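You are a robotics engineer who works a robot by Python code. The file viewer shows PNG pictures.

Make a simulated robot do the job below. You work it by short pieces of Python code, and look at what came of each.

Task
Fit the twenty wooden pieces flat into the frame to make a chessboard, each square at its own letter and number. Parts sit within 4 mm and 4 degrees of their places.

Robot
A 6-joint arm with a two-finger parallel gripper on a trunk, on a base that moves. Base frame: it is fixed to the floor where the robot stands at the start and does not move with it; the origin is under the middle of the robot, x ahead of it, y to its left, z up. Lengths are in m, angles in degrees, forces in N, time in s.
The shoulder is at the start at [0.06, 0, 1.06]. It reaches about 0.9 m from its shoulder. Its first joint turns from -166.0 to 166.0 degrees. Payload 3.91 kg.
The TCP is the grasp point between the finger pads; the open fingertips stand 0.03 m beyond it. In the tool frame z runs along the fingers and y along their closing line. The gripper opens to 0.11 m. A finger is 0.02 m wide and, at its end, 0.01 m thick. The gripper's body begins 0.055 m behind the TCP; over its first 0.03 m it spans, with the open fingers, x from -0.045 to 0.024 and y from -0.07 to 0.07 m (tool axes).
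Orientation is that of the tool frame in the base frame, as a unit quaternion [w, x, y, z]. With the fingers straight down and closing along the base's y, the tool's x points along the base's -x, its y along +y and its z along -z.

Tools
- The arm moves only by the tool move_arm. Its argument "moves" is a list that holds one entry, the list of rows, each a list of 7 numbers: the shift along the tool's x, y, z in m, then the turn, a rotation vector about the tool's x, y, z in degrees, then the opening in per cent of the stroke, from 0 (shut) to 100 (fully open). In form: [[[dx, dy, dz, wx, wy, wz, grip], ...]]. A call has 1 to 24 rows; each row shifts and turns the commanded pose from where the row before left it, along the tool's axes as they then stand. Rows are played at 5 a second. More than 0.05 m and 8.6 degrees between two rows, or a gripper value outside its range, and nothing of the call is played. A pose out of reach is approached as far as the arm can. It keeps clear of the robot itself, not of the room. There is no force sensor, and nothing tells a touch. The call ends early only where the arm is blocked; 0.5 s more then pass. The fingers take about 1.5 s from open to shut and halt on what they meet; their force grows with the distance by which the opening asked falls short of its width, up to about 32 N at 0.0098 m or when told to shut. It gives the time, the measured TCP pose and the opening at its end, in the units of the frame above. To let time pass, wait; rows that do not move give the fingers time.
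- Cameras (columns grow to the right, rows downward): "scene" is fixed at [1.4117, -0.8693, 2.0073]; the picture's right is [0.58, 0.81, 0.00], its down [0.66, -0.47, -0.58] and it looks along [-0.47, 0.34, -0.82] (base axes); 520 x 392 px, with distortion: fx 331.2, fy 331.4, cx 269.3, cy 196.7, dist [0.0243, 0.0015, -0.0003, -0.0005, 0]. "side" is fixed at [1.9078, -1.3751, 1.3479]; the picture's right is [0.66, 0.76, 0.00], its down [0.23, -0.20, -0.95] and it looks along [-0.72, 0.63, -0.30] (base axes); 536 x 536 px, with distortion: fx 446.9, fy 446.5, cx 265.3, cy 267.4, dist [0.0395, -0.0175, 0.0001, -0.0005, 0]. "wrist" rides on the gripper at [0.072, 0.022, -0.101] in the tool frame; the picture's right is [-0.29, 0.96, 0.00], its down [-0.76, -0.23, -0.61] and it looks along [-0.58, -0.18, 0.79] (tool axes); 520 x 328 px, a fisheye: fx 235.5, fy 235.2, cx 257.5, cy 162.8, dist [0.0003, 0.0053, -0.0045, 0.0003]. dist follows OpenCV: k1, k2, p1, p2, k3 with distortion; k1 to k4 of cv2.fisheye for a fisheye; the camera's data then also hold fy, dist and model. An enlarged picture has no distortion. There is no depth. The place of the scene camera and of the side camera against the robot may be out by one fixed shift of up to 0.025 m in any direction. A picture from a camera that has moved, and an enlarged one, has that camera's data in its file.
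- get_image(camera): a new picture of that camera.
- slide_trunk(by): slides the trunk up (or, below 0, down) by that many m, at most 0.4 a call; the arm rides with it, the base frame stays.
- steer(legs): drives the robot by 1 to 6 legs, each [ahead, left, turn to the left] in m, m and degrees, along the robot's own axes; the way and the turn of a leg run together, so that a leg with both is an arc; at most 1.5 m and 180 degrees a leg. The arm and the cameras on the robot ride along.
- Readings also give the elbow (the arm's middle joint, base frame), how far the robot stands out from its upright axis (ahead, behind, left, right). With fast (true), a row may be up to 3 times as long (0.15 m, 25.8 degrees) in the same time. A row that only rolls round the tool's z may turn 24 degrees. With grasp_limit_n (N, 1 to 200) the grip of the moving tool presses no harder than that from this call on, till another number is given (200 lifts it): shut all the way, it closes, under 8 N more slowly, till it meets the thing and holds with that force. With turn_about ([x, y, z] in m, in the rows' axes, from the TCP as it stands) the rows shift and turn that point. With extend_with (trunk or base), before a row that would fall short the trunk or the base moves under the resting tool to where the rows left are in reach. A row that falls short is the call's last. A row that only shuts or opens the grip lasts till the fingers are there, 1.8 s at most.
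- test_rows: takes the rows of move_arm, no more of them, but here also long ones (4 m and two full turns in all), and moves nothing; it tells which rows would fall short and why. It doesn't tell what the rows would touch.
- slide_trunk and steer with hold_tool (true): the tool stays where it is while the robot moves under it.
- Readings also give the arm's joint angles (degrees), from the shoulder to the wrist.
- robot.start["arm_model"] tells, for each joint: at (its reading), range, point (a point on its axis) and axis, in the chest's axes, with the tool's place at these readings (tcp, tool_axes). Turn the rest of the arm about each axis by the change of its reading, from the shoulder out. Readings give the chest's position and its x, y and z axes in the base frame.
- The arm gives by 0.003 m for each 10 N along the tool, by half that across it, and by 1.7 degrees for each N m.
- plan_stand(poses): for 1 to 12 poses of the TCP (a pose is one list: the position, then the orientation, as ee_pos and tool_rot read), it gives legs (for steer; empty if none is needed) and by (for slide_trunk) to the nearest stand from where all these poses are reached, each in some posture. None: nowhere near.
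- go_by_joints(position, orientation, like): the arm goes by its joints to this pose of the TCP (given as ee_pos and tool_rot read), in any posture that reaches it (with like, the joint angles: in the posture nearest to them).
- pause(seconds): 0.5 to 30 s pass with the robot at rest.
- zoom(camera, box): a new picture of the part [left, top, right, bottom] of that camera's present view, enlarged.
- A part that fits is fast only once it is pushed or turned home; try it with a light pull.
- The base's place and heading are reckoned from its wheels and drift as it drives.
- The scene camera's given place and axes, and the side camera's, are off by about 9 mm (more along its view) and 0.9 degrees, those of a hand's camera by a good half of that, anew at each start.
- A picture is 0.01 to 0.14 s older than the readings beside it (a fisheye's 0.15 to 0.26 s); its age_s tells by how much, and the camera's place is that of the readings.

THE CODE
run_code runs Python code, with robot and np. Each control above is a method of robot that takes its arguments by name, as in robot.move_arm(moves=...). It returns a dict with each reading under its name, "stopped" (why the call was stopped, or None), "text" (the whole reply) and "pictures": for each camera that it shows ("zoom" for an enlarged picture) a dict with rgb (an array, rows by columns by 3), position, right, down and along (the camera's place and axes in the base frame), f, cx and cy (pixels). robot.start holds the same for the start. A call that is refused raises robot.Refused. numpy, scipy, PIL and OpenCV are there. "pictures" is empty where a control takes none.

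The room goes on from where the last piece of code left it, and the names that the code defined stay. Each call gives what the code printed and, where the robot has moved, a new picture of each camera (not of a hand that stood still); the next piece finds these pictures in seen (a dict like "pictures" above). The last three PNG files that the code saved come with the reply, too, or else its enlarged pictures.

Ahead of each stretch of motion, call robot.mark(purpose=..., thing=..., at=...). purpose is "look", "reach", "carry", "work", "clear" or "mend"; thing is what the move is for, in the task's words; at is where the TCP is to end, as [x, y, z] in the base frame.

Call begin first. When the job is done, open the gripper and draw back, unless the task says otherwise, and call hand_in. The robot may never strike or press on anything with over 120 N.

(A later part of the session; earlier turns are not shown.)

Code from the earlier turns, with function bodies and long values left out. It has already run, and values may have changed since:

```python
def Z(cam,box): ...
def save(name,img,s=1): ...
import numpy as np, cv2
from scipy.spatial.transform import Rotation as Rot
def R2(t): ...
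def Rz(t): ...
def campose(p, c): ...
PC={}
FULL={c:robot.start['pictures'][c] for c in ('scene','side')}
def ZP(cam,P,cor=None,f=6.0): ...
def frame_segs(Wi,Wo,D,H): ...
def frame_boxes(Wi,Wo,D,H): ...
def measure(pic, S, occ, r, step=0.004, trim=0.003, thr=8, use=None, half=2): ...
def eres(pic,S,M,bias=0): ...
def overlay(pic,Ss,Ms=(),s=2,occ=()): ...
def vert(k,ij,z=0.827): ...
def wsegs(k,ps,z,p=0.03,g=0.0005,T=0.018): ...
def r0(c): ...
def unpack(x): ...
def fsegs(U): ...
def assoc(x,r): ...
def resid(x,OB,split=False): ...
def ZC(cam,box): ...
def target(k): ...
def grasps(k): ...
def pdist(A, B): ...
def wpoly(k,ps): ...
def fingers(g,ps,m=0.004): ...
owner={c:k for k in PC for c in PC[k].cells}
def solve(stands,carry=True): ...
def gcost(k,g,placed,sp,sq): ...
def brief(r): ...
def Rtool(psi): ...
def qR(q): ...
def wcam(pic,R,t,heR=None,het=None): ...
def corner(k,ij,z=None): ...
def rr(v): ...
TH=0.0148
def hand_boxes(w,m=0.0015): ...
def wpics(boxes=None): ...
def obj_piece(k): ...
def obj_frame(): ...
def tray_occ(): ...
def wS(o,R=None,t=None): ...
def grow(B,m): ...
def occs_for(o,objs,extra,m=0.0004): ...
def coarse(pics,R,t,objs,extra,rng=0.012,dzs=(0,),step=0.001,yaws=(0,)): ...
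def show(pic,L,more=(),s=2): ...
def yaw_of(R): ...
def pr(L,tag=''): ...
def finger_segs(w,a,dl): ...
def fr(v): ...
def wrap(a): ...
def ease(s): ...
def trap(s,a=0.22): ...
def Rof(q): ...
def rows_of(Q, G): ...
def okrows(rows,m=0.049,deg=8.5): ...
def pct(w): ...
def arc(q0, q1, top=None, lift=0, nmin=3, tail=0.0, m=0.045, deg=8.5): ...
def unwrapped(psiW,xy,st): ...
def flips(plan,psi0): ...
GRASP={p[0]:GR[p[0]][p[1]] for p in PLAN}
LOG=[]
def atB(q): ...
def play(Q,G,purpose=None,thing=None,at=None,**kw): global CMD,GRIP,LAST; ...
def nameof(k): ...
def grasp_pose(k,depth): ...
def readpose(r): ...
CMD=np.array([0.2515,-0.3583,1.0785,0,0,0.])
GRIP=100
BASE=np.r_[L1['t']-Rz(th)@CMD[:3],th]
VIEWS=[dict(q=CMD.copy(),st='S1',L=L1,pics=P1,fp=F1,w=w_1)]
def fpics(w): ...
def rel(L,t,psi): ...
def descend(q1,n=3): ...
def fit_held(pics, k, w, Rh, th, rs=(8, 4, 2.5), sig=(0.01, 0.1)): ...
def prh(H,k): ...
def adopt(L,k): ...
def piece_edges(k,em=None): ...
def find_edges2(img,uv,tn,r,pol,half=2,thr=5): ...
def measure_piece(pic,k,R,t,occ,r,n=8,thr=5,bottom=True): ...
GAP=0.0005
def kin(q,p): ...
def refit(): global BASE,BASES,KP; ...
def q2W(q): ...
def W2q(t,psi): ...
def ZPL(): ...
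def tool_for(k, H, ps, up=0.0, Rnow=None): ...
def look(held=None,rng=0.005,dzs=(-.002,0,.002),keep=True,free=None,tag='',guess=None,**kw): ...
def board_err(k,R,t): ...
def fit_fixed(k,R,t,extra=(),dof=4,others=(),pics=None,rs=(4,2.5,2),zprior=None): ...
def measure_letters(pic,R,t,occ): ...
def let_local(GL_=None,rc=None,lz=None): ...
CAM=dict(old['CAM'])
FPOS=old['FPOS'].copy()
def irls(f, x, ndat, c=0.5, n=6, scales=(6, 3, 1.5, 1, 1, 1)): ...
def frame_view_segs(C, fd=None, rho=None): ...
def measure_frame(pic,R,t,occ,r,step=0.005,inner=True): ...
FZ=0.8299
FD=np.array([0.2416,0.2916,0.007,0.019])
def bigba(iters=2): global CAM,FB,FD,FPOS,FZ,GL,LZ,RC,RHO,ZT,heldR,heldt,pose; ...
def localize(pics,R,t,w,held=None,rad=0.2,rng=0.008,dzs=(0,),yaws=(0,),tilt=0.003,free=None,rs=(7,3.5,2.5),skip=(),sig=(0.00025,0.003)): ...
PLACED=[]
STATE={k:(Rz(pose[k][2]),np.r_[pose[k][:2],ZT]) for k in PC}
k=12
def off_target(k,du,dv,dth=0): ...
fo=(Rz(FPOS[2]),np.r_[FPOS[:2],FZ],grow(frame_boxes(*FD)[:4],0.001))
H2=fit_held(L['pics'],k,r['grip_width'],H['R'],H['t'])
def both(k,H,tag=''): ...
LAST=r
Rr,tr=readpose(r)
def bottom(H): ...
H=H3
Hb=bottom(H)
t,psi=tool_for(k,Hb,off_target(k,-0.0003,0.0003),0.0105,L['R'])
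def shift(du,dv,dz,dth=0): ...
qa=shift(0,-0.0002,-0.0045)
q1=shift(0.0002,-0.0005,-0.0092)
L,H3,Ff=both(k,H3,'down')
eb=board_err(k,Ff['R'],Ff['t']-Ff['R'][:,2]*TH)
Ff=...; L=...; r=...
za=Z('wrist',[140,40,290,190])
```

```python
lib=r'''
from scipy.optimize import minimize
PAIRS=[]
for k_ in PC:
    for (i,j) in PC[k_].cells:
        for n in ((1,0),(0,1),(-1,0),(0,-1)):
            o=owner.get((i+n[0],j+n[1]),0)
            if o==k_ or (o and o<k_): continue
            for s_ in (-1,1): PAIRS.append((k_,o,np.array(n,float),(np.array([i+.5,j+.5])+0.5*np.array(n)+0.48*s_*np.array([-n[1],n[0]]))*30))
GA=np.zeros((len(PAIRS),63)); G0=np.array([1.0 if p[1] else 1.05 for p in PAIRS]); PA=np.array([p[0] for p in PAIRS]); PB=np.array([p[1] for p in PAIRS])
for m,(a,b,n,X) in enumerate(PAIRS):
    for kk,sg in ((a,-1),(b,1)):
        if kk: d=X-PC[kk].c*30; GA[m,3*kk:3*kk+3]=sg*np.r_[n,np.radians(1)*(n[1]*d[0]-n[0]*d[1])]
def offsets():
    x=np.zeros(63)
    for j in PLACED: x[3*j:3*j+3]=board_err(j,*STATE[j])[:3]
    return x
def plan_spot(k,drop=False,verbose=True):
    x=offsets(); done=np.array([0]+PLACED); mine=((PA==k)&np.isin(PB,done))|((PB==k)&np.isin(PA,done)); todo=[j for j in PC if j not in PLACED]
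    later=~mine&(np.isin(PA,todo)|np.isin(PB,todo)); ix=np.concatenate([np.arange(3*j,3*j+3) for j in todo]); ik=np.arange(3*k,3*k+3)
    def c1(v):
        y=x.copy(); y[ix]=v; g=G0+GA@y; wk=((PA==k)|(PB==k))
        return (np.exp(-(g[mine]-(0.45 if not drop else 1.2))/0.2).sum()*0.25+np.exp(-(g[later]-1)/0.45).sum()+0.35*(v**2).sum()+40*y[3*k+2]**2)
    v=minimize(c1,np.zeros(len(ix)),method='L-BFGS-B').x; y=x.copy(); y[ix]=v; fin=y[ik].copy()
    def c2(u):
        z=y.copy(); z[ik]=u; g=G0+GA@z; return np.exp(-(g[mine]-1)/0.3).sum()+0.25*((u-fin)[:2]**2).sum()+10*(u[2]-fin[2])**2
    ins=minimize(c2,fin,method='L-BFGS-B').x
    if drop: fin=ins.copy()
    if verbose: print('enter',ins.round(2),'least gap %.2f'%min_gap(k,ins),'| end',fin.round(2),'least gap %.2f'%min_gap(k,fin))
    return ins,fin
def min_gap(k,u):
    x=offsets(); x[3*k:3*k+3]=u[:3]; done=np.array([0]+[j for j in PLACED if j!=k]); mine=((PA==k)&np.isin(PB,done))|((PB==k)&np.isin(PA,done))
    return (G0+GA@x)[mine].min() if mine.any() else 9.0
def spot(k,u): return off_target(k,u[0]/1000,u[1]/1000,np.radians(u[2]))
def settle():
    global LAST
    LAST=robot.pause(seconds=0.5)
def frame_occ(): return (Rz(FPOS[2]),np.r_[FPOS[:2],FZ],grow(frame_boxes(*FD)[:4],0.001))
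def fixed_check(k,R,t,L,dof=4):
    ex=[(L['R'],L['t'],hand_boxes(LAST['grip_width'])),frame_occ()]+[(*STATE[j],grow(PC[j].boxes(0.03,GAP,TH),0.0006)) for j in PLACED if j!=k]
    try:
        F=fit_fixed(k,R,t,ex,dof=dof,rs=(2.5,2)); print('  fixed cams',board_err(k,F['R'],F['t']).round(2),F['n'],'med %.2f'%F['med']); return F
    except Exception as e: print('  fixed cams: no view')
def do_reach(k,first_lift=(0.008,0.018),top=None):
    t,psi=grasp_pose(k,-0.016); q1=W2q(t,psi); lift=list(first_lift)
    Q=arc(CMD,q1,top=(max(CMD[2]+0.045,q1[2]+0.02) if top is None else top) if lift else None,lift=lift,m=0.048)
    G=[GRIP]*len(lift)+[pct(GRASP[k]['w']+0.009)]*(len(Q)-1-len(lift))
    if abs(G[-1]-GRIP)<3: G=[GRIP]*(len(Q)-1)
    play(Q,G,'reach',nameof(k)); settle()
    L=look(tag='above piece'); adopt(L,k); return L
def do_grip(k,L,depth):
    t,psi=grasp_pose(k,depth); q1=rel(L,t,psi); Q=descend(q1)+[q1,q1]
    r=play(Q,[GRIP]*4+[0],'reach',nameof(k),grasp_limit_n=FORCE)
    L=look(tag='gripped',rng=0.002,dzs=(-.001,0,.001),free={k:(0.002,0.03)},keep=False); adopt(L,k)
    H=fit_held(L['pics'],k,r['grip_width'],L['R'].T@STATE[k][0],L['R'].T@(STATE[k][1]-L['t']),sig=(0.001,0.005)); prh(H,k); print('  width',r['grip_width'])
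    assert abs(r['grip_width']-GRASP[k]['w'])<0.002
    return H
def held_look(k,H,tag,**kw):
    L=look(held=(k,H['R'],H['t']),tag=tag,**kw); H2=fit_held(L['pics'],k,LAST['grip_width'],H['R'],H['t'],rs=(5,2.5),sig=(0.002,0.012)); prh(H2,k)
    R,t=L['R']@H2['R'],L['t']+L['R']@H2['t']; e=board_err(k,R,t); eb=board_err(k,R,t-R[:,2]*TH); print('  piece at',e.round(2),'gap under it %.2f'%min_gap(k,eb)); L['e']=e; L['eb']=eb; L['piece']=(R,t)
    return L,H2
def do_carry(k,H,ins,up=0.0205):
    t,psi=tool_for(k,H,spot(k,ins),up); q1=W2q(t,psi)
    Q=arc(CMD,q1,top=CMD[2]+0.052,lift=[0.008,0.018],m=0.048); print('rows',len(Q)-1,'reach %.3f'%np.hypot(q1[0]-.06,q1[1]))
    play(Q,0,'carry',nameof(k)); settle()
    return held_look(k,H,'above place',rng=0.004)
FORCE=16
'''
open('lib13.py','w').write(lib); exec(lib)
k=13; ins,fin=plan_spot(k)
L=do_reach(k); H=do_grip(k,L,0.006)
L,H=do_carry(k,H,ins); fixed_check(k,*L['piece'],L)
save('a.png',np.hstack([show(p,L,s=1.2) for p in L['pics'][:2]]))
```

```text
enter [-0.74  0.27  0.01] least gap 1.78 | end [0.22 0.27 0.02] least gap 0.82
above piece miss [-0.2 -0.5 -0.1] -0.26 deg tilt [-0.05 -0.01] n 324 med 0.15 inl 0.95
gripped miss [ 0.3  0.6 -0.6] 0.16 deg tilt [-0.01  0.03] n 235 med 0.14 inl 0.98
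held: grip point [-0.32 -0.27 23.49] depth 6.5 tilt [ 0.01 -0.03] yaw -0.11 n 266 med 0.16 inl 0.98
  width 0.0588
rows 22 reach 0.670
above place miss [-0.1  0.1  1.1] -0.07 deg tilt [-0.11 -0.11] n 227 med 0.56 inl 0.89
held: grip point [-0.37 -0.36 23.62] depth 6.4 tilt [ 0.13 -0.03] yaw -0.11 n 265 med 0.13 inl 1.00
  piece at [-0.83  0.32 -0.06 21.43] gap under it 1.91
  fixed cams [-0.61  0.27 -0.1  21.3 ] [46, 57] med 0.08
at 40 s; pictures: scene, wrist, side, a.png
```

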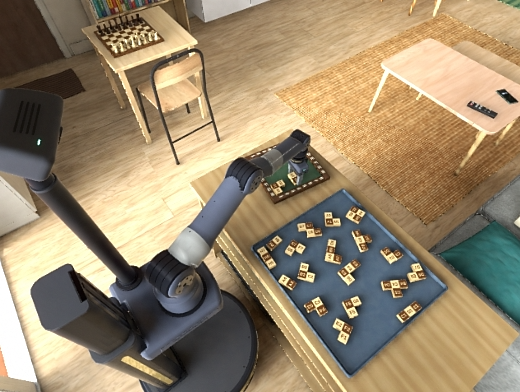

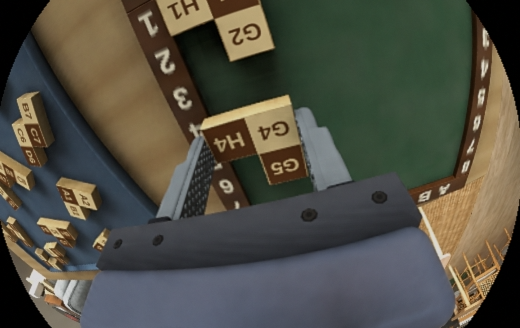

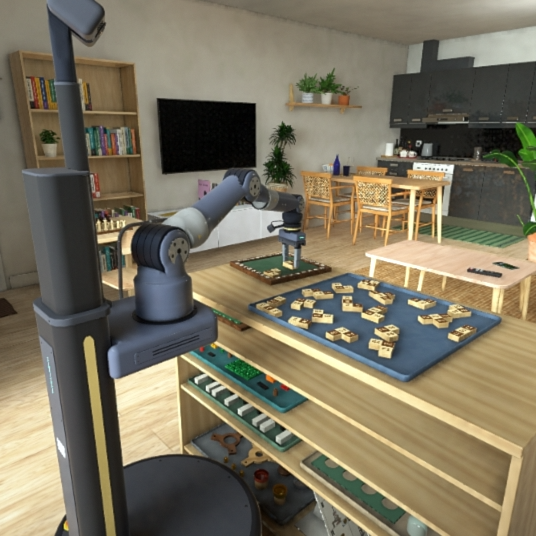

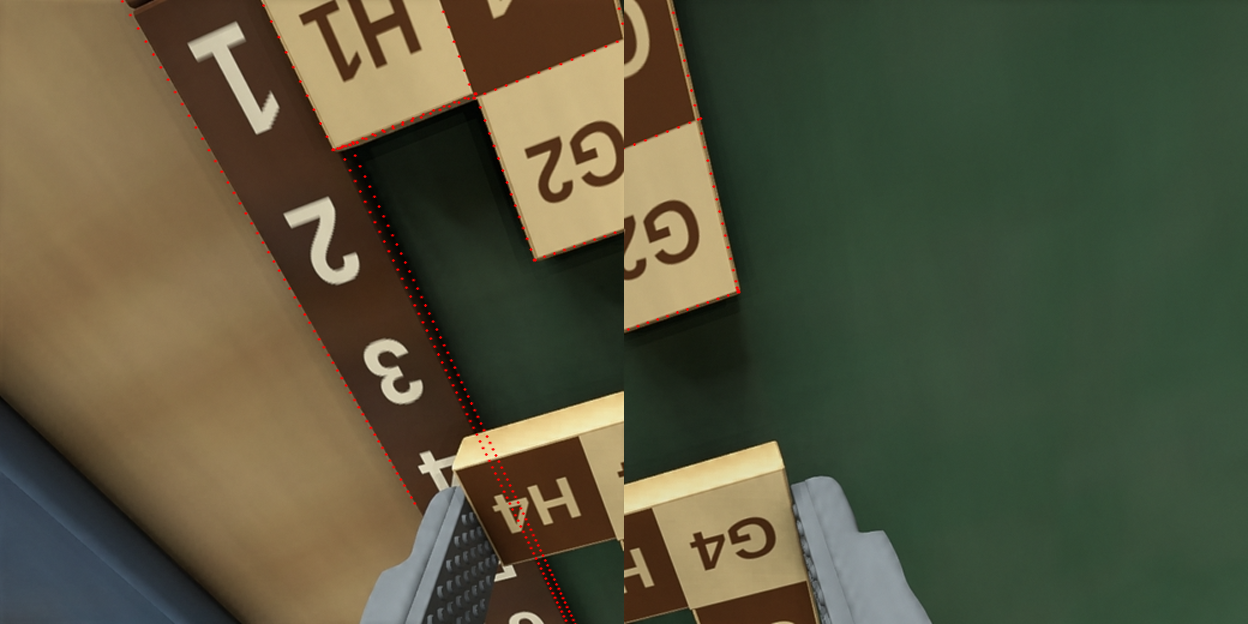

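```python
lib=r'''
def do_seat(k,L,H,ins,fin,stop=-0.0001):
    def q_at(u,up): t,psi=tool_for(k,H,spot(k,u),up,L['R']); return rel(L,t,psi)
    z0=L['e'][3]/1000
    if stop<0.002: steps=[(ins,min(z0,0.0185)),(ins,0.0145),(ins,0.009),(ins,0.0045),((ins+fin)/2,0.0015),(fin,stop),(fin,stop),(fin,stop)]
    else: steps=[(ins,min(z0,0.0185)),(ins,0.0155),(ins,0.012),(ins,stop+0.002),(ins,stop),(ins,stop),(ins,stop)]
    play([CMD.copy()]+[q_at(u,z) for u,z in steps],0,'carry',nameof(k))
    L,H2=held_look(k,H,'down',rng=0.002,dzs=(-.001,0,.001,.002,.003,.004,.005),keep=False)
    tl=np.degrees(np.linalg.norm((H2['R']-H['R'])[:2,2]))
    L['ok']=L['e'][3]<stop*1000+1.3 and tl<1.2 and np.abs(L['e'][:2]-fin[:2]).max()<0.9
    return L,H2
def do_release(k,L,margin=0.008):
    r=play([CMD.copy(),CMD.copy(),CMD.copy()],pct(GRASP[k]['w']+margin),'clear',nameof(k))
    R,t=L['piece']; STATE[k]=(Rz(np.arctan2(R[1,0],R[0,0])),np.r_[t[:2],ZPL()]); PLACED.append(k)
    L=look(rng=0.001,dzs=(-.001,0,.001),free={k:(0.001,0.02)},keep=False,tag='let go',guess=(L['R'],L['t'])); adopt(L,k); print('  LIES',k,board_err(k,*STATE[k]).round(2),'points',L['cnt'].get(k))
    F=fixed_check(k,*STATE[k],L); return L
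def thumb(L,i=(0,1)): save('a.png',np.hstack([show(L['pics'][j],L,s=1.0) for j in i]))
'''
open('lib14.py','w').write(lib); exec(lib)
L,H=do_seat(k,L,H,ins,fin)
if L['ok']: L=do_release(k,L)
thumb(L,(0,2))
```

```text
down miss [ 0.2 -0.1  1.1] -0.05 deg tilt [-0.15 -0.02] n 198 med 0.51 inl 0.88
held: grip point [-0.39 -0.34 23.63] depth 6.4 tilt [0.14 0.01] yaw -0.07 n 266 med 0.14 inl 0.98
  piece at [ 0.44  0.22 -0.03  0.58] gap under it 0.64
let go miss [ 0.6  0.4 -1. ] -0.07 deg tilt [-0.19 -0.14] n 356 med 0.25 inl 0.91
  LIES 13 [ 0.86  0.32 -0.13  0.  ] points 158
  fixed cams [ 0.74  0.33 -0.13 -0.03] [43, 50] med 0.09
at 42 s; pictures: scene, wrist, side, a.png
```

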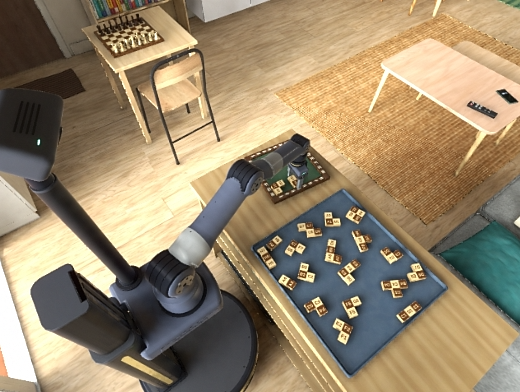

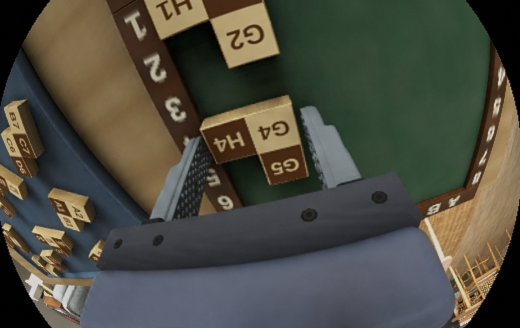

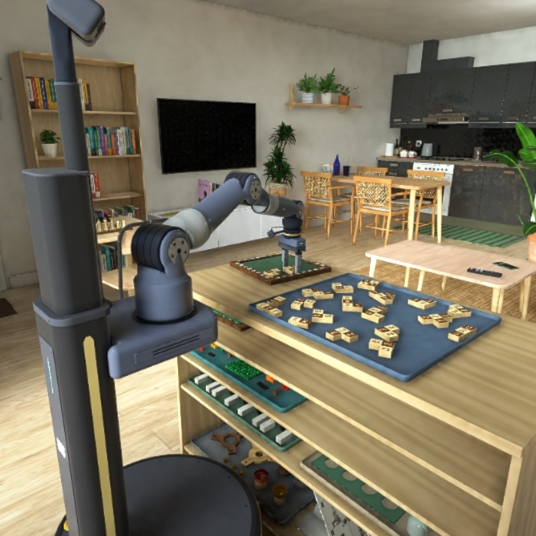

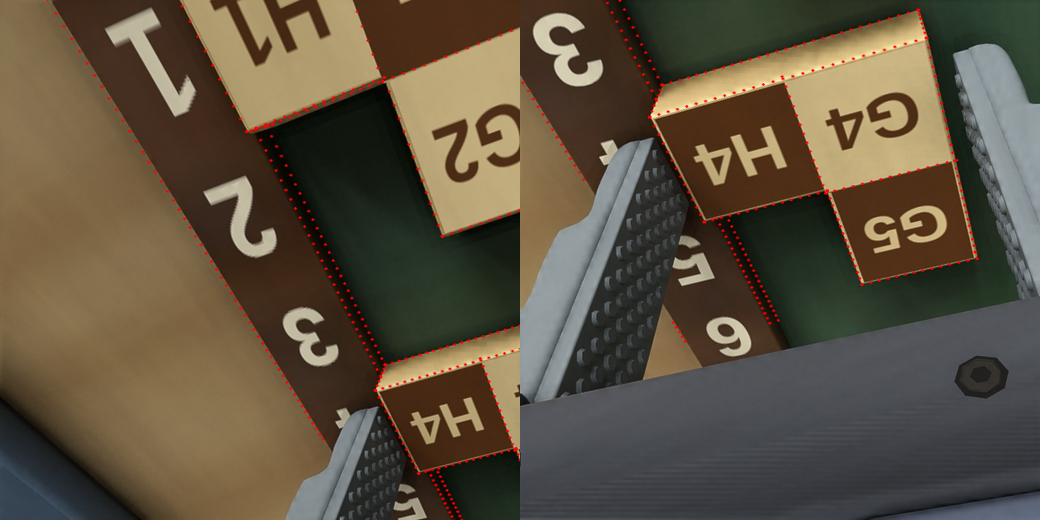

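```python
MARG={18:0.007,20:0.007,1:0.007,4:0.008}
src=open('lib13.py').read(); src=src[src.index('def do_reach'):src.index('def do_grip')].replace("GRASP[k]['w']+0.009","GRASP[k]['w']+MARG.get(k,0.009)"); exec(src)
k=18; ins,fin=plan_spot(k)
L=do_reach(k); H=do_grip(k,L,0.0055)
L,H=do_carry(k,H,ins); fixed_check(k,*L['piece'],L); VIEWS.pop()
settle(); L,H=held_look(k,H,'later',rng=0.002); fixed_check(k,*L['piece'],L)
thumb(L,(0,2))
```

```text
enter [-0.33  0.4   0.  ] least gap 0.85 | end [ 0.53  0.32 -0.01] least gap 0.52
above piece miss [0.8 1.  0.1] -0.16 deg tilt [ 0.09 -0.09] n 484 med 0.19 inl 0.97
gripped miss [-0.4 -0.5  0.2] -0.23 deg tilt [ 0.12 -0.16] n 429 med 0.20 inl 0.95
held: grip point [-0.37 -0.27 24.52] depth 5.5 tilt [ 0.22 -0.1 ] yaw -0.20 n 186 med 0.23 inl 0.96
  width 0.0289
rows 10 reach 0.630
above place miss [-1.   2.5  0.3] -0.05 deg tilt [-0.22 -0.14] n 317 med 0.35 inl 0.91
held: grip point [-0.31 -0.26 24.46] depth 5.5 tilt [ 0.14 -0.16] yaw -0.20 n 184 med 0.22 inl 0.94
  piece at [-1.69  2.6  -0.04 20.87] gap under it -1.33
  fixed cams [-1.53  2.66 -0.03 20.87] [49, 54] med 0.11
later miss [-0.5  1.6  0.1] -0.03 deg tilt [-0.21 -0.14] n 318 med 0.35 inl 0.90
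held: grip point [-0.32 -0.27 24.49] depth 5.5 tilt [ 0.13 -0.1 ] yaw -0.21 n 186 med 0.20 inl 0.95
  piece at [-1.48  2.5  -0.03 20.75] gap under it -1.23
  fixed cams [-1.46  2.67 -0.1  20.77] [49, 53] med 0.11
at 51 s; pictures: scene, wrist, side, a.png
```

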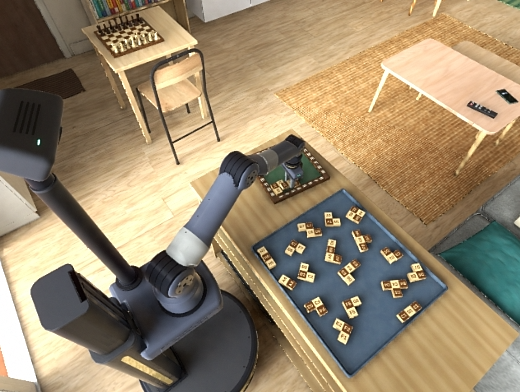

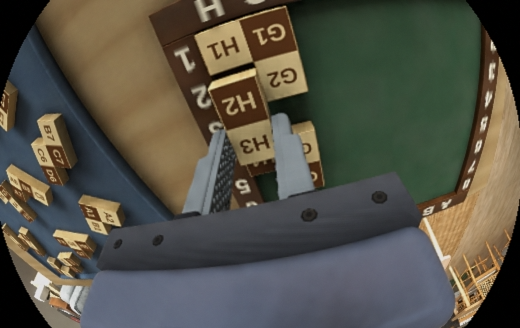

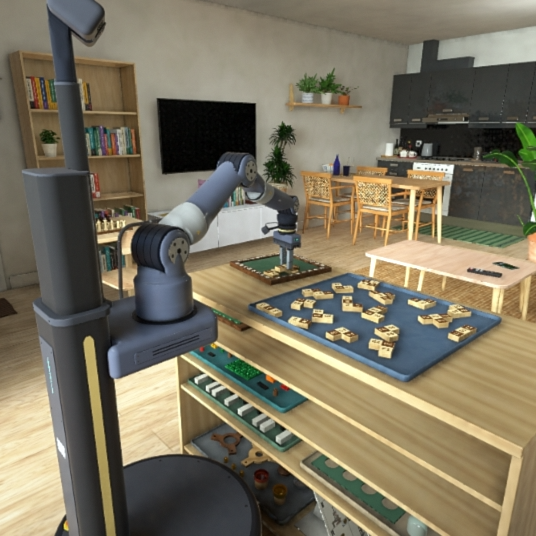

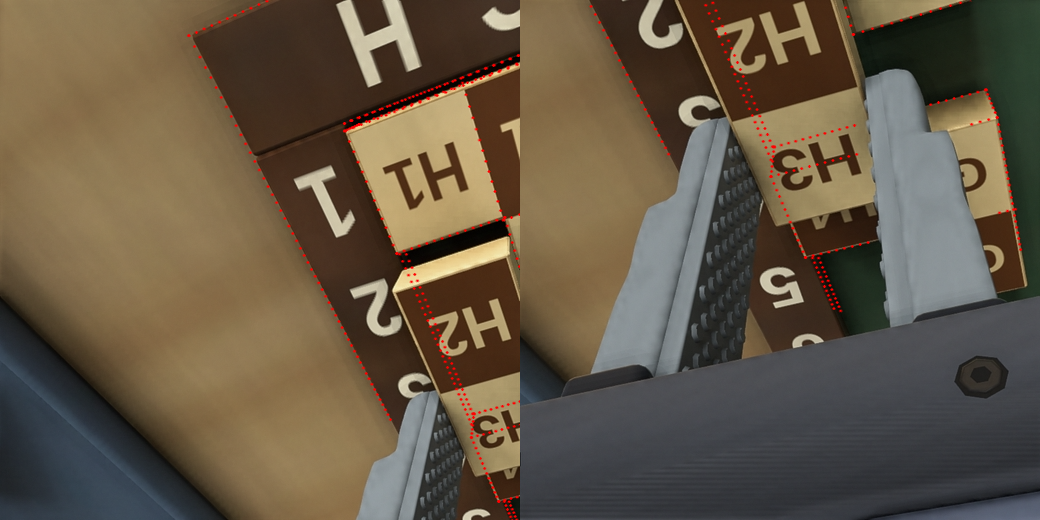

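```python
def fk(j):
    m=robot.start['arm_model']; p=np.array(m['tcp']); R=np.array(m['tool_axes']).T
    for i in (6,5,4,3,1,0):
        A=Rot.from_rotvec(np.array(m['axis'][i])/np.linalg.norm(m['axis'][i])*np.radians(j[i]-m['at'][i])).as_matrix(); c=np.array(m['point'][i]); p=c+A@(p-c); R=A@R
    return p,R
for e in LOG+[dict(q=CMD,r=LAST)]:
    rr_=e['r']; Rr,tr=readpose(rr_); p,_=fk(rr_['joint angles']); q=e['q']
    print(rr_['time'],q[:3].round(3),'read-cmd',((tr-q[:3])*1000).round(1),'fk-cmd',((p+[0,0,1.059]-q[:3])*1000).round(1),rr_['chest position'],rr_['robot x, y, heading'],rr_['trunk travel left (down, up)'])
for v in VIEWS:
    print(v['q'][:4].round(3),((Rz(BASE[3]).T@(v['L']['t']-BASE[:3])-v['q'][:3])*1000).round(1),'res',((Rz(BASE[3]).T@(v['L']['t']-q2W(v['q'])[1]))*1000).round(1))
```

```text
13.7 [ 0.556 -0.448  0.875] read-cmd [0.6 0.1 0.4] fk-cmd [-1.6  1.3  1.4] [0.9498, -0.9491, 1.0599] [0.9497, -0.9503, 91.5] [-0.5, 0.09]
15.6 [ 0.556 -0.451  0.844] read-cmd [-1.3  0.3 -0.4] fk-cmd [-1.5  1.1  0.3] [0.9498, -0.9491, 1.0599] [0.9497, -0.9503, 91.5] [-0.5, 0.09]
20.7 [0.646 0.202 0.874] read-cmd [ 1.7 -0.2  1. ] fk-cmd [ 0.6 -0.1  1.3] [0.9494, -0.9482, 1.0586] [0.9497, -0.9503, 91.5] [-0.5, 0.09]
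22.0 [0.644 0.2   0.849] read-cmd [ 2.6 -0.7  4.4] fk-cmd [ 0.6 -1.   4.1] [0.9494, -0.9485, 1.0587] [0.9497, -0.9503, 91.5] [-0.5, 0.09]
22.8 [0.644 0.2   0.86 ] read-cmd [ 0.5 -1.5  1. ] fk-cmd [-0.2 -2.2  1.3] [0.9494, -0.9483, 1.0586] [0.9497, -0.9503, 91.5] [-0.5, 0.09]
23.9 [0.645 0.203 0.858] read-cmd [ 1.3 -2.  -0.2] fk-cmd [-0.1 -1.5  1.4] [0.9493, -0.9482, 1.0586] [0.9497, -0.9503, 91.5] [-0.5, 0.09]
24.8 [0.644 0.203 0.849] read-cmd [ 0.9 -1.4  2.9] fk-cmd [ 0.2 -2.2  2.1] [0.9494, -0.9485, 1.0587] [0.9497, -0.9503, 91.5] [-0.5, 0.09]
26.0 [0.644 0.203 0.849] read-cmd [ 1.9 -1.6  0.6] fk-cmd [ 0.5 -1.3  2. ] [0.9493, -0.9482, 1.0586] [0.9497, -0.9503, 91.5] [-0.5, 0.09]
31.3 [ 0.479 -0.501  0.867] read-cmd [0.5 0.9 0.4] fk-cmd [-1.9  1.2  1. ] [0.9502, -0.9498, 1.0589] [0.9497, -0.9503, 91.5] [-0.5, 0.09]
33.6 [ 0.479 -0.501  0.845] read-cmd [-0.9  0.1  0.1] fk-cmd [-1.3  0.6  0.6] [0.9503, -0.9497, 1.0589] [0.9497, -0.9503, 91.5] [-0.5, 0.09]
39.1 [0.705 0.179 0.871] read-cmd [ 1.1 -1.3  1. ] fk-cmd [-0.3 -1.8  1.6] [0.9483, -0.9483, 1.0586] [0.9497, -0.9503, 91.5] [-0.5, 0.09]
41.3 [0.705 0.178 0.85 ] read-cmd [ 1.  -2.4  1.1] fk-cmd [-0.5 -2.1  1.7] [0.9483, -0.9485, 1.0587] [0.9497, -0.9503, 91.5] [-0.5, 0.09]
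42.1 [0.705 0.178 0.85 ] read-cmd [ 1.4 -2.3  0.6] fk-cmd [ 0.2 -2.6  2.2] [0.9483, -0.9484, 1.0586] [0.9497, -0.9503, 91.5] [-0.5, 0.09]
45.9 [ 0.458 -0.009  0.868] read-cmd [ 1.9 -1.9 -0.1] fk-cmd [ 1.3 -1.6  0.4] [0.9489, -0.9484, 1.0591] [0.9497, -0.9503, 91.5] [-0.5, 0.09]
48.0 [ 0.457 -0.008  0.846] read-cmd [ 2.1 -0.9 -0.2] fk-cmd [ 0.7 -1.1 -0.2] [0.9489, -0.9485, 1.0592] [0.9497, -0.9503, 91.5] [-0.5, 0.09]
50.5 [0.667 0.169 0.872] read-cmd [ 4.5 -0.4  0.5] fk-cmd [ 1.6 -0.8  0.2] [0.9484, -0.9479, 1.0591] [0.9497, -0.9503, 91.5] [-0.5, 0.09]
51.5 [0.667 0.169 0.872] read-cmd [4.2 0.3 0.2] fk-cmd [ 2.3 -1.7  1.3] [0.9484, -0.9479, 1.0591] [0.9497, -0.9503, 91.5] [-0.5, 0.09]
[ 0.252 -0.358  1.078  0.   ] [-1.3 -2.4  9.8] res [-0.5 -0.7  0.1]
[ 0.556 -0.448  0.875  1.455] [-1.1 -0.1 11.1] res [0.1 0.1 0.4]
[ 0.556 -0.451  0.844  1.45 ] [-1.1 -0.4 10.3] res [ 0.1 -0.2 -0.4]
[ 0.644  0.2    0.86  -0.138] [-0.4  0.7 10.6] res [-0.9 -0.  -0.5]
[ 0.479 -0.501  0.867  1.532] [-1.7 -0.2 10.5] res [-0.3  0.2  0. ]
[ 0.705  0.179  0.871 -0.141] [-0.3  0.8 11.8] res [-0.7 -0.1  0.4]
[ 0.458 -0.009  0.868  0.113] [ 0.5 -0.5 10.2] res [ 0.  -0.5 -0. ]
[ 0.667  0.169  0.872 -0.142] [ 2.   1.3 11.2] res [1.6 0.5 0.1]
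at 51 s; pictures: none, as the robot has not moved
```

```python
VIEWS.pop(); refit()
def do_align(k,L,H,ins,up=0.0172,frac=0.5):
    t,psi=tool_for(k,H,spot(k,ins),up,L['R']); qv=rel(L,t,psi); qm=W2q(t,psi); qm[3]=qv[3]; qm[2]=qv[2]; q1=qm+(qv-qm)*frac
    print('  step',((q1-CMD)*1000).round(1)[:4],'seen',((qv-CMD)*1000).round(1)[:2],'model',((qm-CMD)*1000).round(1)[:2])
    play([CMD.copy(),(CMD+q1)/2,q1,q1,q1,q1],0,'carry',nameof(k))
    return held_look(k,H,'aligned',rng=0.003,keep=False)
L,H=do_align(k,L,H,ins); fixed_check(k,*L['piece'],L)
Rr,tr=readpose(LAST); print('read-cmd',((tr-CMD[:3])*1000).round(1))
save('a.png',np.zeros((8,8,3)))
```

```text
step [-1.1 -0.5 -3.5  0.5] seen [-2.2 -0.8] model [ 0.1 -0.1]
aligned miss [-1.1  1.2 -0.3] -0.06 deg tilt [-0.21 -0.15] n 310 med 0.36 inl 0.90
held: grip point [-0.32 -0.28 24.48] depth 5.5 tilt [ 0.15 -0.03] yaw -0.19 n 186 med 0.18 inl 0.96
  piece at [-1.06  0.32 -0.04 16.77] gap under it 0.41
  fixed cams [-0.93  0.49  0.19 16.8 ] [49, 54] med 0.12
read-cmd [ 3.5 -0.6  0.3]
at 53 s; pictures: scene, wrist, side, a.png
```

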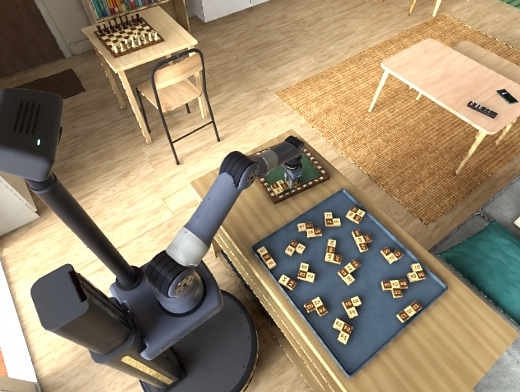

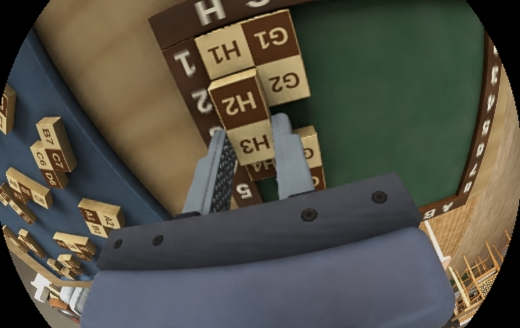

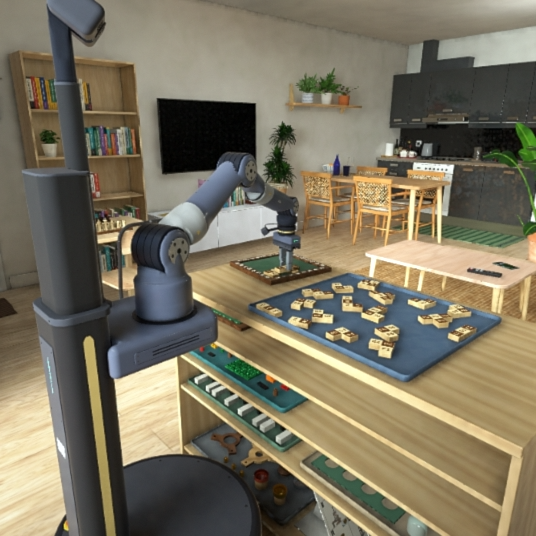

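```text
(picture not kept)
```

```python
def q_for(k,L,H,u,up): t,psi=tool_for(k,H,spot(k,u),up,L['R']); return rel(L,t,psi)
def do_enter(k,L,H,ins,up=0.0125):
    z0=L['e'][3]/1000; qa=q_for(k,L,H,ins,z0-0.0005); qb=q_for(k,L,H,ins,(z0+up)/2); qc=q_for(k,L,H,ins,up)
    play([CMD.copy(),qa,qb,qc,qc,qc],0,'carry',nameof(k))
    return held_look(k,H,'entered',rng=0.002,keep=False)
ins2=ins+[0.05,0.15,0]
L,H=do_enter(k,L,H,ins2); fixed_check(k,*L['piece'],L)
Rr,tr=readpose(LAST); print('read-cmd',((tr-CMD[:3])*1000).round(1))
save('a.png',np.zeros((8,8,3)))
```

```text
entered miss [-0.9  1.3 -0.1] -0.10 deg tilt [-0.21 -0.16] n 324 med 0.35 inl 0.86
held: grip point [-0.32 -0.26 24.43] depth 5.6 tilt [ 0.22 -0.16] yaw -0.16 n 186 med 0.27 inl 0.99
  piece at [-0.06  0.67 -0.06 12.72] gap under it 0.58
  fixed cams [ 0.4  -0.04  0.02 12.85] [41, 45] med 0.12
read-cmd [ 1.  -1.4  1.3]
at 54 s; pictures: scene, wrist, side, a.png
```

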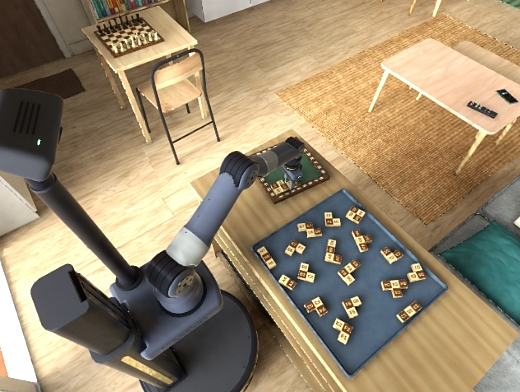

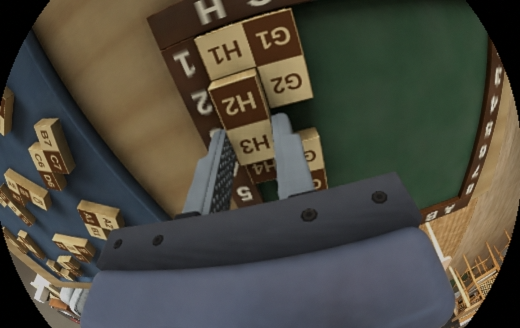

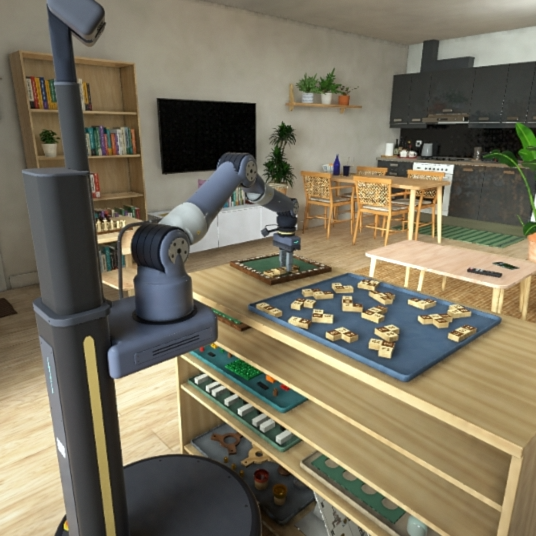

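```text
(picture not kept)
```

```python
print(LAST['text'])
R_,t_=L['piece']
for i in range(2):
    settle(); Rr,tr=readpose(LAST); print(LAST['time'],'read-cmd',((tr-CMD[:3])*1000).round(1),LAST['joint angles'],LAST['chest position'])
    L,H=held_look(k,H,'wait',rng=0.003,keep=False,free={12:(0.001,0.01),13:(0.001,0.01)}); fixed_check(k,*L['piece'],L); print({j:(d*1000).round(2) for j,d in L['d'].items()})
save('a.png',np.zeros((8,8,3)))
```

```text
time: 54.2
ee_pos: [0.7653, -0.2884, 0.8653]
tool_rot: [-0.001, -0.665, 0.747, 0.0]
grip_width: 0.0289
joint angles: [-15.3, 68.2, 0.0, 43.4, 0.2, 68.4, 23.4]
elbow: [0.8552, -0.5793, 1.225]
joints allow a turn about the tool's z of: [140.0, -190.0]
trunk travel left (down, up): [-0.5, 0.09]
robot x, y, heading: [0.9497, -0.9503, 91.5]
stands out: [0.715, 0.296, 0.296, 0.296]
chest position: [0.9484, -0.9479, 1.0591]
chest axes: [[-0.0268, 0.9996, -0.0013], [-0.9996, -0.0268, -0.0009], [-0.0009, 0.0012, 1.0]]
54.7 read-cmd [ 0.9 -1.4  1.2] [-15.3, 68.3, 0.0, 43.3, 0.2, 68.4, 23.4] [0.9484, -0.9479, 1.0591]
wait miss [-0.7  0.2  0.1] -0.09 deg tilt [-0.17 -0.11] n 310 med 0.29 inl 0.85
held: grip point [-0.39 -0.29 24.53] depth 5.5 tilt [ 0.34 -0.27] yaw -0.16 n 186 med 0.27 inl 1.00
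  piece at [ 0.25 -0.25 -0.06 12.74] gap under it 0.28
  fixed cams [ 0.5  -0.27 -0.15 12.96] [41, 46] med 0.15
{12: array([ 0.  , -0.29, -0.21]), 13: array([-0.36,  0.38, -0.48])}
55.2 read-cmd [ 0.8 -1.4  1.1] [-15.3, 68.3, 0.0, 43.3, 0.2, 68.4, 23.4] [0.9484, -0.9479, 1.0591]
wait miss [-0.7  0.1 -0. ] -0.09 deg tilt [-0.17 -0.11] n 310 med 0.30 inl 0.85
held: grip point [-0.42 -0.31 24.58] depth 5.4 tilt [ 0.43 -0.33] yaw -0.16 n 186 med 0.27 inl 1.00
  piece at [ 0.3  -0.32 -0.05 12.57] gap under it 0.23
  fixed cams [ 0.43 -0.26 -0.19 12.88] [41, 46] med 0.17
{12: array([ 0.01, -0.39, -1.29]), 13: array([-0.35,  0.38, -0.4 ])}
at 55 s; pictures: scene, wrist, side, a.png
```

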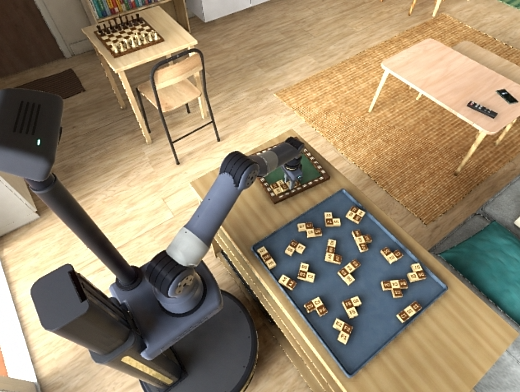

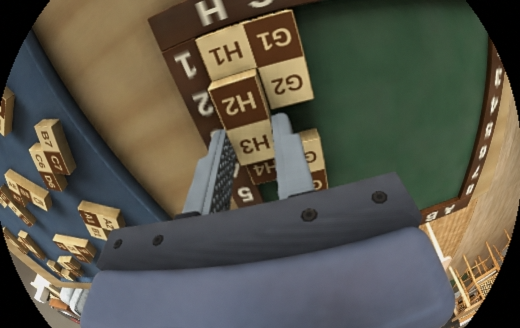

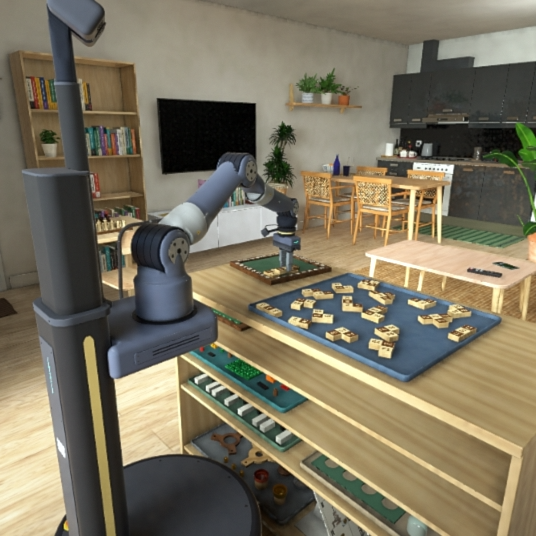

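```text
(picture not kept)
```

```python
for j in (12,13): adopt(L,j)
lib=r'''
def do_home(k,L,H,ins,fin,stop=-0.0001):
    z0=L['e'][3]/1000; steps=[(ins,z) for z in (0.0145,0.009,0.0045) if z<z0-0.0015 and z>stop+0.0015]
    if z0>0.0158: steps=[(ins,max(z0-0.002,0.0162))]+steps
    if stop<0.001: steps+=[((ins+fin)/2,0.0015)]
    steps+=[(fin,stop)]*4
    play([CMD.copy()]+[q_for(k,L,H,u,z) for u,z in steps],0,'carry',nameof(k))
    L,H2=held_look(k,H,'down',rng=0.002,dzs=(-.001,0,.001,.002,.003,.004,.005),keep=False)
    tl=np.degrees(np.linalg.norm((H2['R']-H['R'])[:2,2]))
    L['ok']=L['e'][3]<stop*1000+1.3 and tl<1.2 and np.abs(L['e'][:2]-fin[:2]).max()<0.9
    return L,H2
def survey(verbose=True):
    # all seated pieces by the fixed cameras, where the arm does not hide them
    pics=[campose(ZP(c,np.r_[FPOS[:2],ZPL()],CAM[c],f=5.3),CAM[c]) for c in FULL]; out={}
    for k in PLACED:
        ex=[frame_occ()]+[(*STATE[j],grow(PC[j].boxes(0.03,GAP,TH),0.0006)) for j in PLACED if j!=k]
        try: F=fit_fixed(k,*STATE[k],ex,pics=pics,rs=(3,2),zprior=0.003)
        except Exception: continue
        out[k]=F
        if verbose: print(' ',k,'was',board_err(k,*STATE[k])[:3].round(2),'seen',board_err(k,F['R'],F['t']).round(2),F['n'],'%.2f'%F['med'])
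    return out,pics
'''
open('lib15.py','w').write(lib); exec(lib)
L,H=do_home(k,L,H,np.array([0.0,0.05,0]),np.array([0.3,0.05,0]))
if L['ok']: L=do_release(k,L); print({j:(d*1000).round(2) for j,d in L['d'].items()})
print([ (e['r']['time']) for e in LOG[-5:]])
thumb(L,(0,2))
```

```text
down miss [-0.4 -0.5  0.2] -0.08 deg tilt [-0.14 -0.16] n 296 med 0.35 inl 0.86
held: grip point [-0.27 -0.29 24.38] depth 5.6 tilt [ 0.19 -0.21] yaw -0.13 n 168 med 0.20 inl 0.93
  piece at [ 0.6  -0.7  -0.02  0.43] gap under it 0.16
let go miss [ 0.2  0.6 -0.6] 0.02 deg tilt [-0.18 -0.34] n 425 med 0.26 inl 0.91
  LIES 18 [ 0.68 -0.5  -0.2   0.  ] points 107
  fixed cams [ 0.91 -0.82 -0.39  0.48] [38, 39] med 0.19
{12: array([-0.01, -0.22, -1.28]), 13: array([0.11, 0.05, 0.28]), 18: array([ 0.1 ,  0.19, -3.06])}
[50.5, 52.5, 54.2, 56.7, 57.5]
at 58 s; pictures: scene, wrist, side, a.png
```

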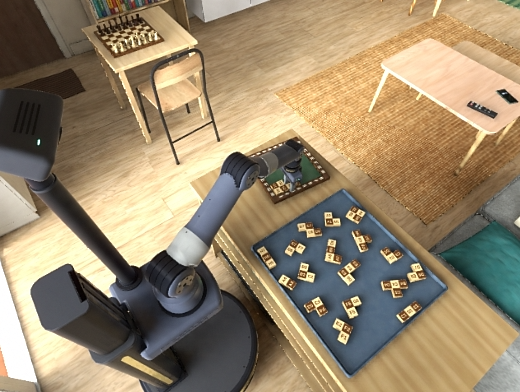

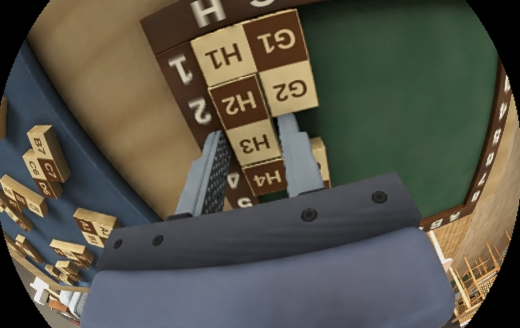

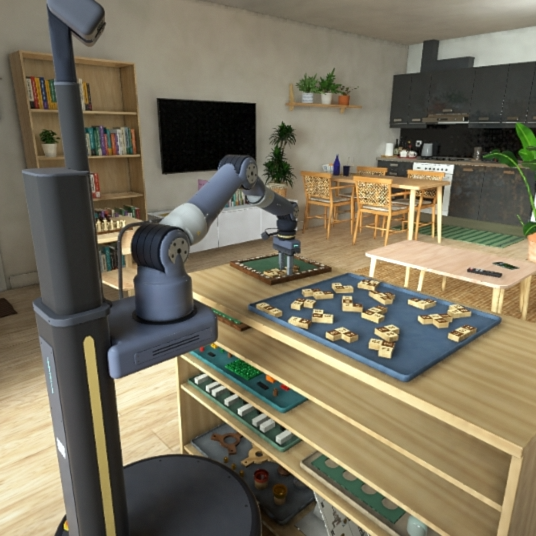

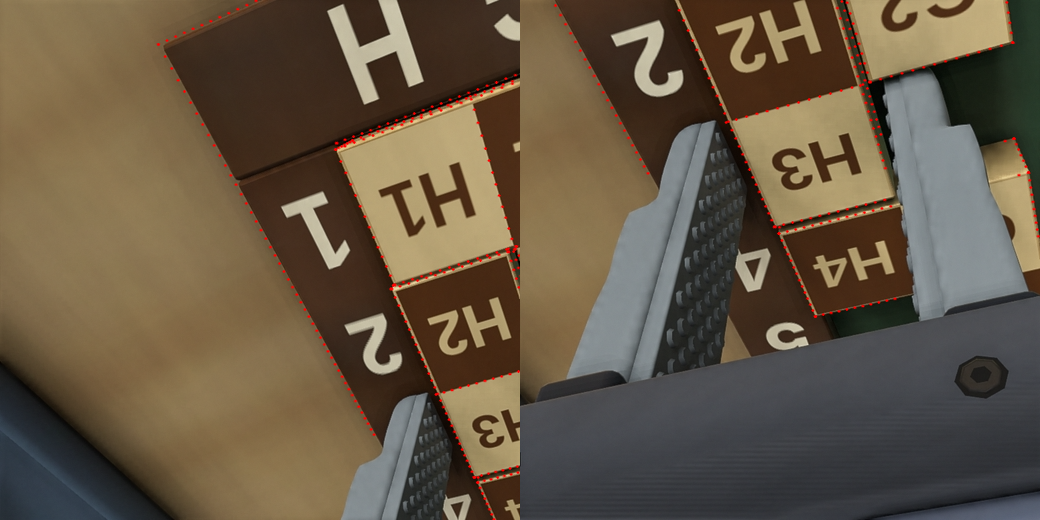

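```python
lib=r'''
def flow(q0,q1,top=None,lift=0.0,m=0.048,deg=8.4,dwell=2,down=0.010):
    # up by 'lift', over at height 'top', and the last 'down' m straight down; speed ramps up and dies away softly
    s=np.linspace(0,1,600); D=np.linalg.norm((q1-q0)[:2]); a=min(0.35,0.09/max(D,1e-3)); b=min(0.5,0.14/max(D,1e-3))
    qa=q0.copy(); qa[2]+=lift; qb=q1.copy(); qb[2]+=down; P=qa+(qb-qa)*s[:,None]
    if top is not None: P[:,2]=qa[2]+(top-qa[2])*np.sqrt(1-(1-np.clip(s/a,0,1))**2)+(qb[2]-top)*(1-np.sqrt(1-np.clip((s-1+b)/b,0,1)**2))
    P=np.vstack([q0+(qa-q0)*np.linspace(0,1,20)[:-1,None],P,qb+(q1-qb)*np.linspace(0,1,20)[1:,None]])
    d=np.diff(P,axis=0); c=np.r_[0,np.cumsum(np.maximum(np.linalg.norm(d[:,:3]*[1,1,1.5],axis=1)/m,abs(d[:,3])/np.radians(deg))+1e-9)]
    up=[0.28,0.6,0.9]; dn=[0.8,0.52,0.27,0.11,0.035]; n=max(0,int(np.ceil(c[-1]-sum(up)-sum(dn)))); v=np.array(up+[1]*n+dn); v*=c[-1]/v.sum()
    u=np.r_[0,np.cumsum(v)]; Q=[np.array([np.interp(x,c,P[:,j]) for j in range(6)]) for x in u]; Q[0]=q0.copy(); Q[-1]=q1.copy()
    return Q+[q1.copy()]*dwell
def flow24(q0,q1,**kw):
    for f in (1,1.1,1.2,1.3,1.45,1.6):
        Q=flow(q0,q1,m=0.048*f,deg=8.4*f,**kw)
        if len(Q)<=25: break
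    return Q,({} if okrows(rows_of(Q,[0]*len(Q)),0.0499,8.59) else dict(fast=True))
def do_reach(k,lift=0.018,top=None):
    t,psi=grasp_pose(k,-0.016); q1=W2q(t,psi)
    Q,kw=flow24(CMD,q1,top=(max(CMD[2]+0.045,q1[2]+0.022) if top is None else top) if lift else None,lift=lift,down=0.004)
    g=pct(GRASP[k]['w']+MARG.get(k,0.009)); g=GRIP if abs(g-GRIP)<3 else g
    G=[GRIP if i<3 and lift else g for i in range(len(Q)-1)]; t0=LAST['time']
    r=play(Q,G,'reach',nameof(k),**kw); print('reach: rows',len(Q)-1,kw,'took %.1f'%(r['time']-t0))
    L=look(tag='above piece'); adopt(L,k); return L
def do_carry(k,H,ins,up=0.0195):
    t,psi=tool_for(k,H,spot(k,ins),up); q1=W2q(t,psi); t0=LAST['time']
    Q,kw=flow24(CMD,q1,top=CMD[2]+0.055,lift=0.022,down=0.006)
    r=play(Q,0,'carry',nameof(k),**kw); print('carry: rows',len(Q)-1,kw,'reach %.3f'%np.hypot(q1[0]-.06,q1[1]),'took %.1f'%(r['time']-t0))
    return held_look(k,H,'above place',rng=0.004)
'''
open('lib16.py','w').write(lib); exec(lib)
src=open('lib7.py').read(); src=src[src.index('def measure_piece'):]
src=src.replace("    idx=np.repeat(","    if pic['position'][2]>1.3 and (k in PLACED or (np.linalg.norm(t[:2]-FPOS[:2])<0.2 and t[2]<ZPL()+0.004)): use&=A[:,3]==0\n    idx=np.repeat("); exec(src); open('lib17.py','w').write(src)
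for j in (12,13): adopt(L,j)
k=15; t,psi=grasp_pose(k,-0.016); Q,kw=flow24(CMD,W2q(t,psi),top=CMD[2]+0.045,lift=0.018,down=0.004); print(((np.array(Q)-CMD)[:,:3]*1000).round(0).tolist())
L=do_reach(k); sv,_=survey()
H=do_grip(k,L,0.007)
for j,F in sv.items(): STATE[j]=(Rz((np.arctan2(F['R'][1,0],F['R'][0,0])+np.arctan2(STATE[j][0][1,0],STATE[j][0][0,0]))/2),np.r_[(F['t'][:2]+STATE[j][1][:2])/2,ZPL()])
ins,fin=plan_spot(k)
L,H=do_carry(k,H,ins); fixed_check(k,*L['piece'],L)
thumb(L,(0,2))
```

```text
[[0.0, 0.0, 0.0], [0.0, 0.0, 9.0], [-2.0, -4.0, 27.0], [-19.0, -37.0, 41.0], [-41.0, -78.0, 45.0], [-63.0, -120.0, 45.0], [-85.0, -161.0, 45.0], [-107.0, -203.0, 45.0], [-129.0, -245.0, 45.0], [-151.0, -287.0, 45.0], [-173.0, -328.0, 45.0], [-195.0, -370.0, 45.0], [-216.0, -412.0, 41.0], [-233.0, -444.0, 35.0], [-244.0, -463.0, 28.0], [-247.0, -469.0, 21.0], [-247.0, -469.0, 18.0], [-247.0, -469.0, 17.0], [-247.0, -469.0, 17.0], [-247.0, -469.0, 17.0]]
reach: rows 19 {} took 4.5
above piece miss [ 1.1 -0.7  1.2] 0.14 deg tilt [-0.03 -0.04] n 590 med 0.19 inl 0.99
  12 was [-0.52 -0.05 -0.27] seen [-0.22 -0.3  -0.33  0.41] [31, 24] 0.16
  13 was [ 0.56  0.71 -0.13] seen [0.78 0.1  0.27 0.58] [64, 48] 0.21
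  18 was [ 0.68 -0.5  -0.2 ] seen [ 0.65 -0.85  0.2   0.56] [32, 32] 0.18
gripped miss [-2.1  0.3 -1. ] 0.17 deg tilt [-0.05 -0.08] n 476 med 0.18 inl 1.00
held: grip point [ 0.87 -0.22 21.27] depth 8.7 tilt [0.09 0.03] yaw -0.21 n 299 med 0.20 inl 1.00
  width 0.0587
enter [-0.24  0.14 -0.  ] least gap 1.19 | end [1.04 0.02 0.  ] least gap 0.62
carry: rows 21 {} reach 0.670 took 5.2
above place miss [ 0.5 -0.2 -0.1] 0.10 deg tilt [ 0.02 -0.27] n 505 med 0.22 inl 1.00
held: grip point [ 0.93 -0.15 21.11] depth 8.9 tilt [0.   0.14] yaw -0.16 n 296 med 0.17 inl 1.00
  piece at [ 0.38 -0.2   0.05 19.58] gap under it 0.82
  fixed cams [ 0.99 -0.7  -0.24 19.76] [86, 82] med 0.11
at 69 s; pictures: scene, wrist, side, a.png
```

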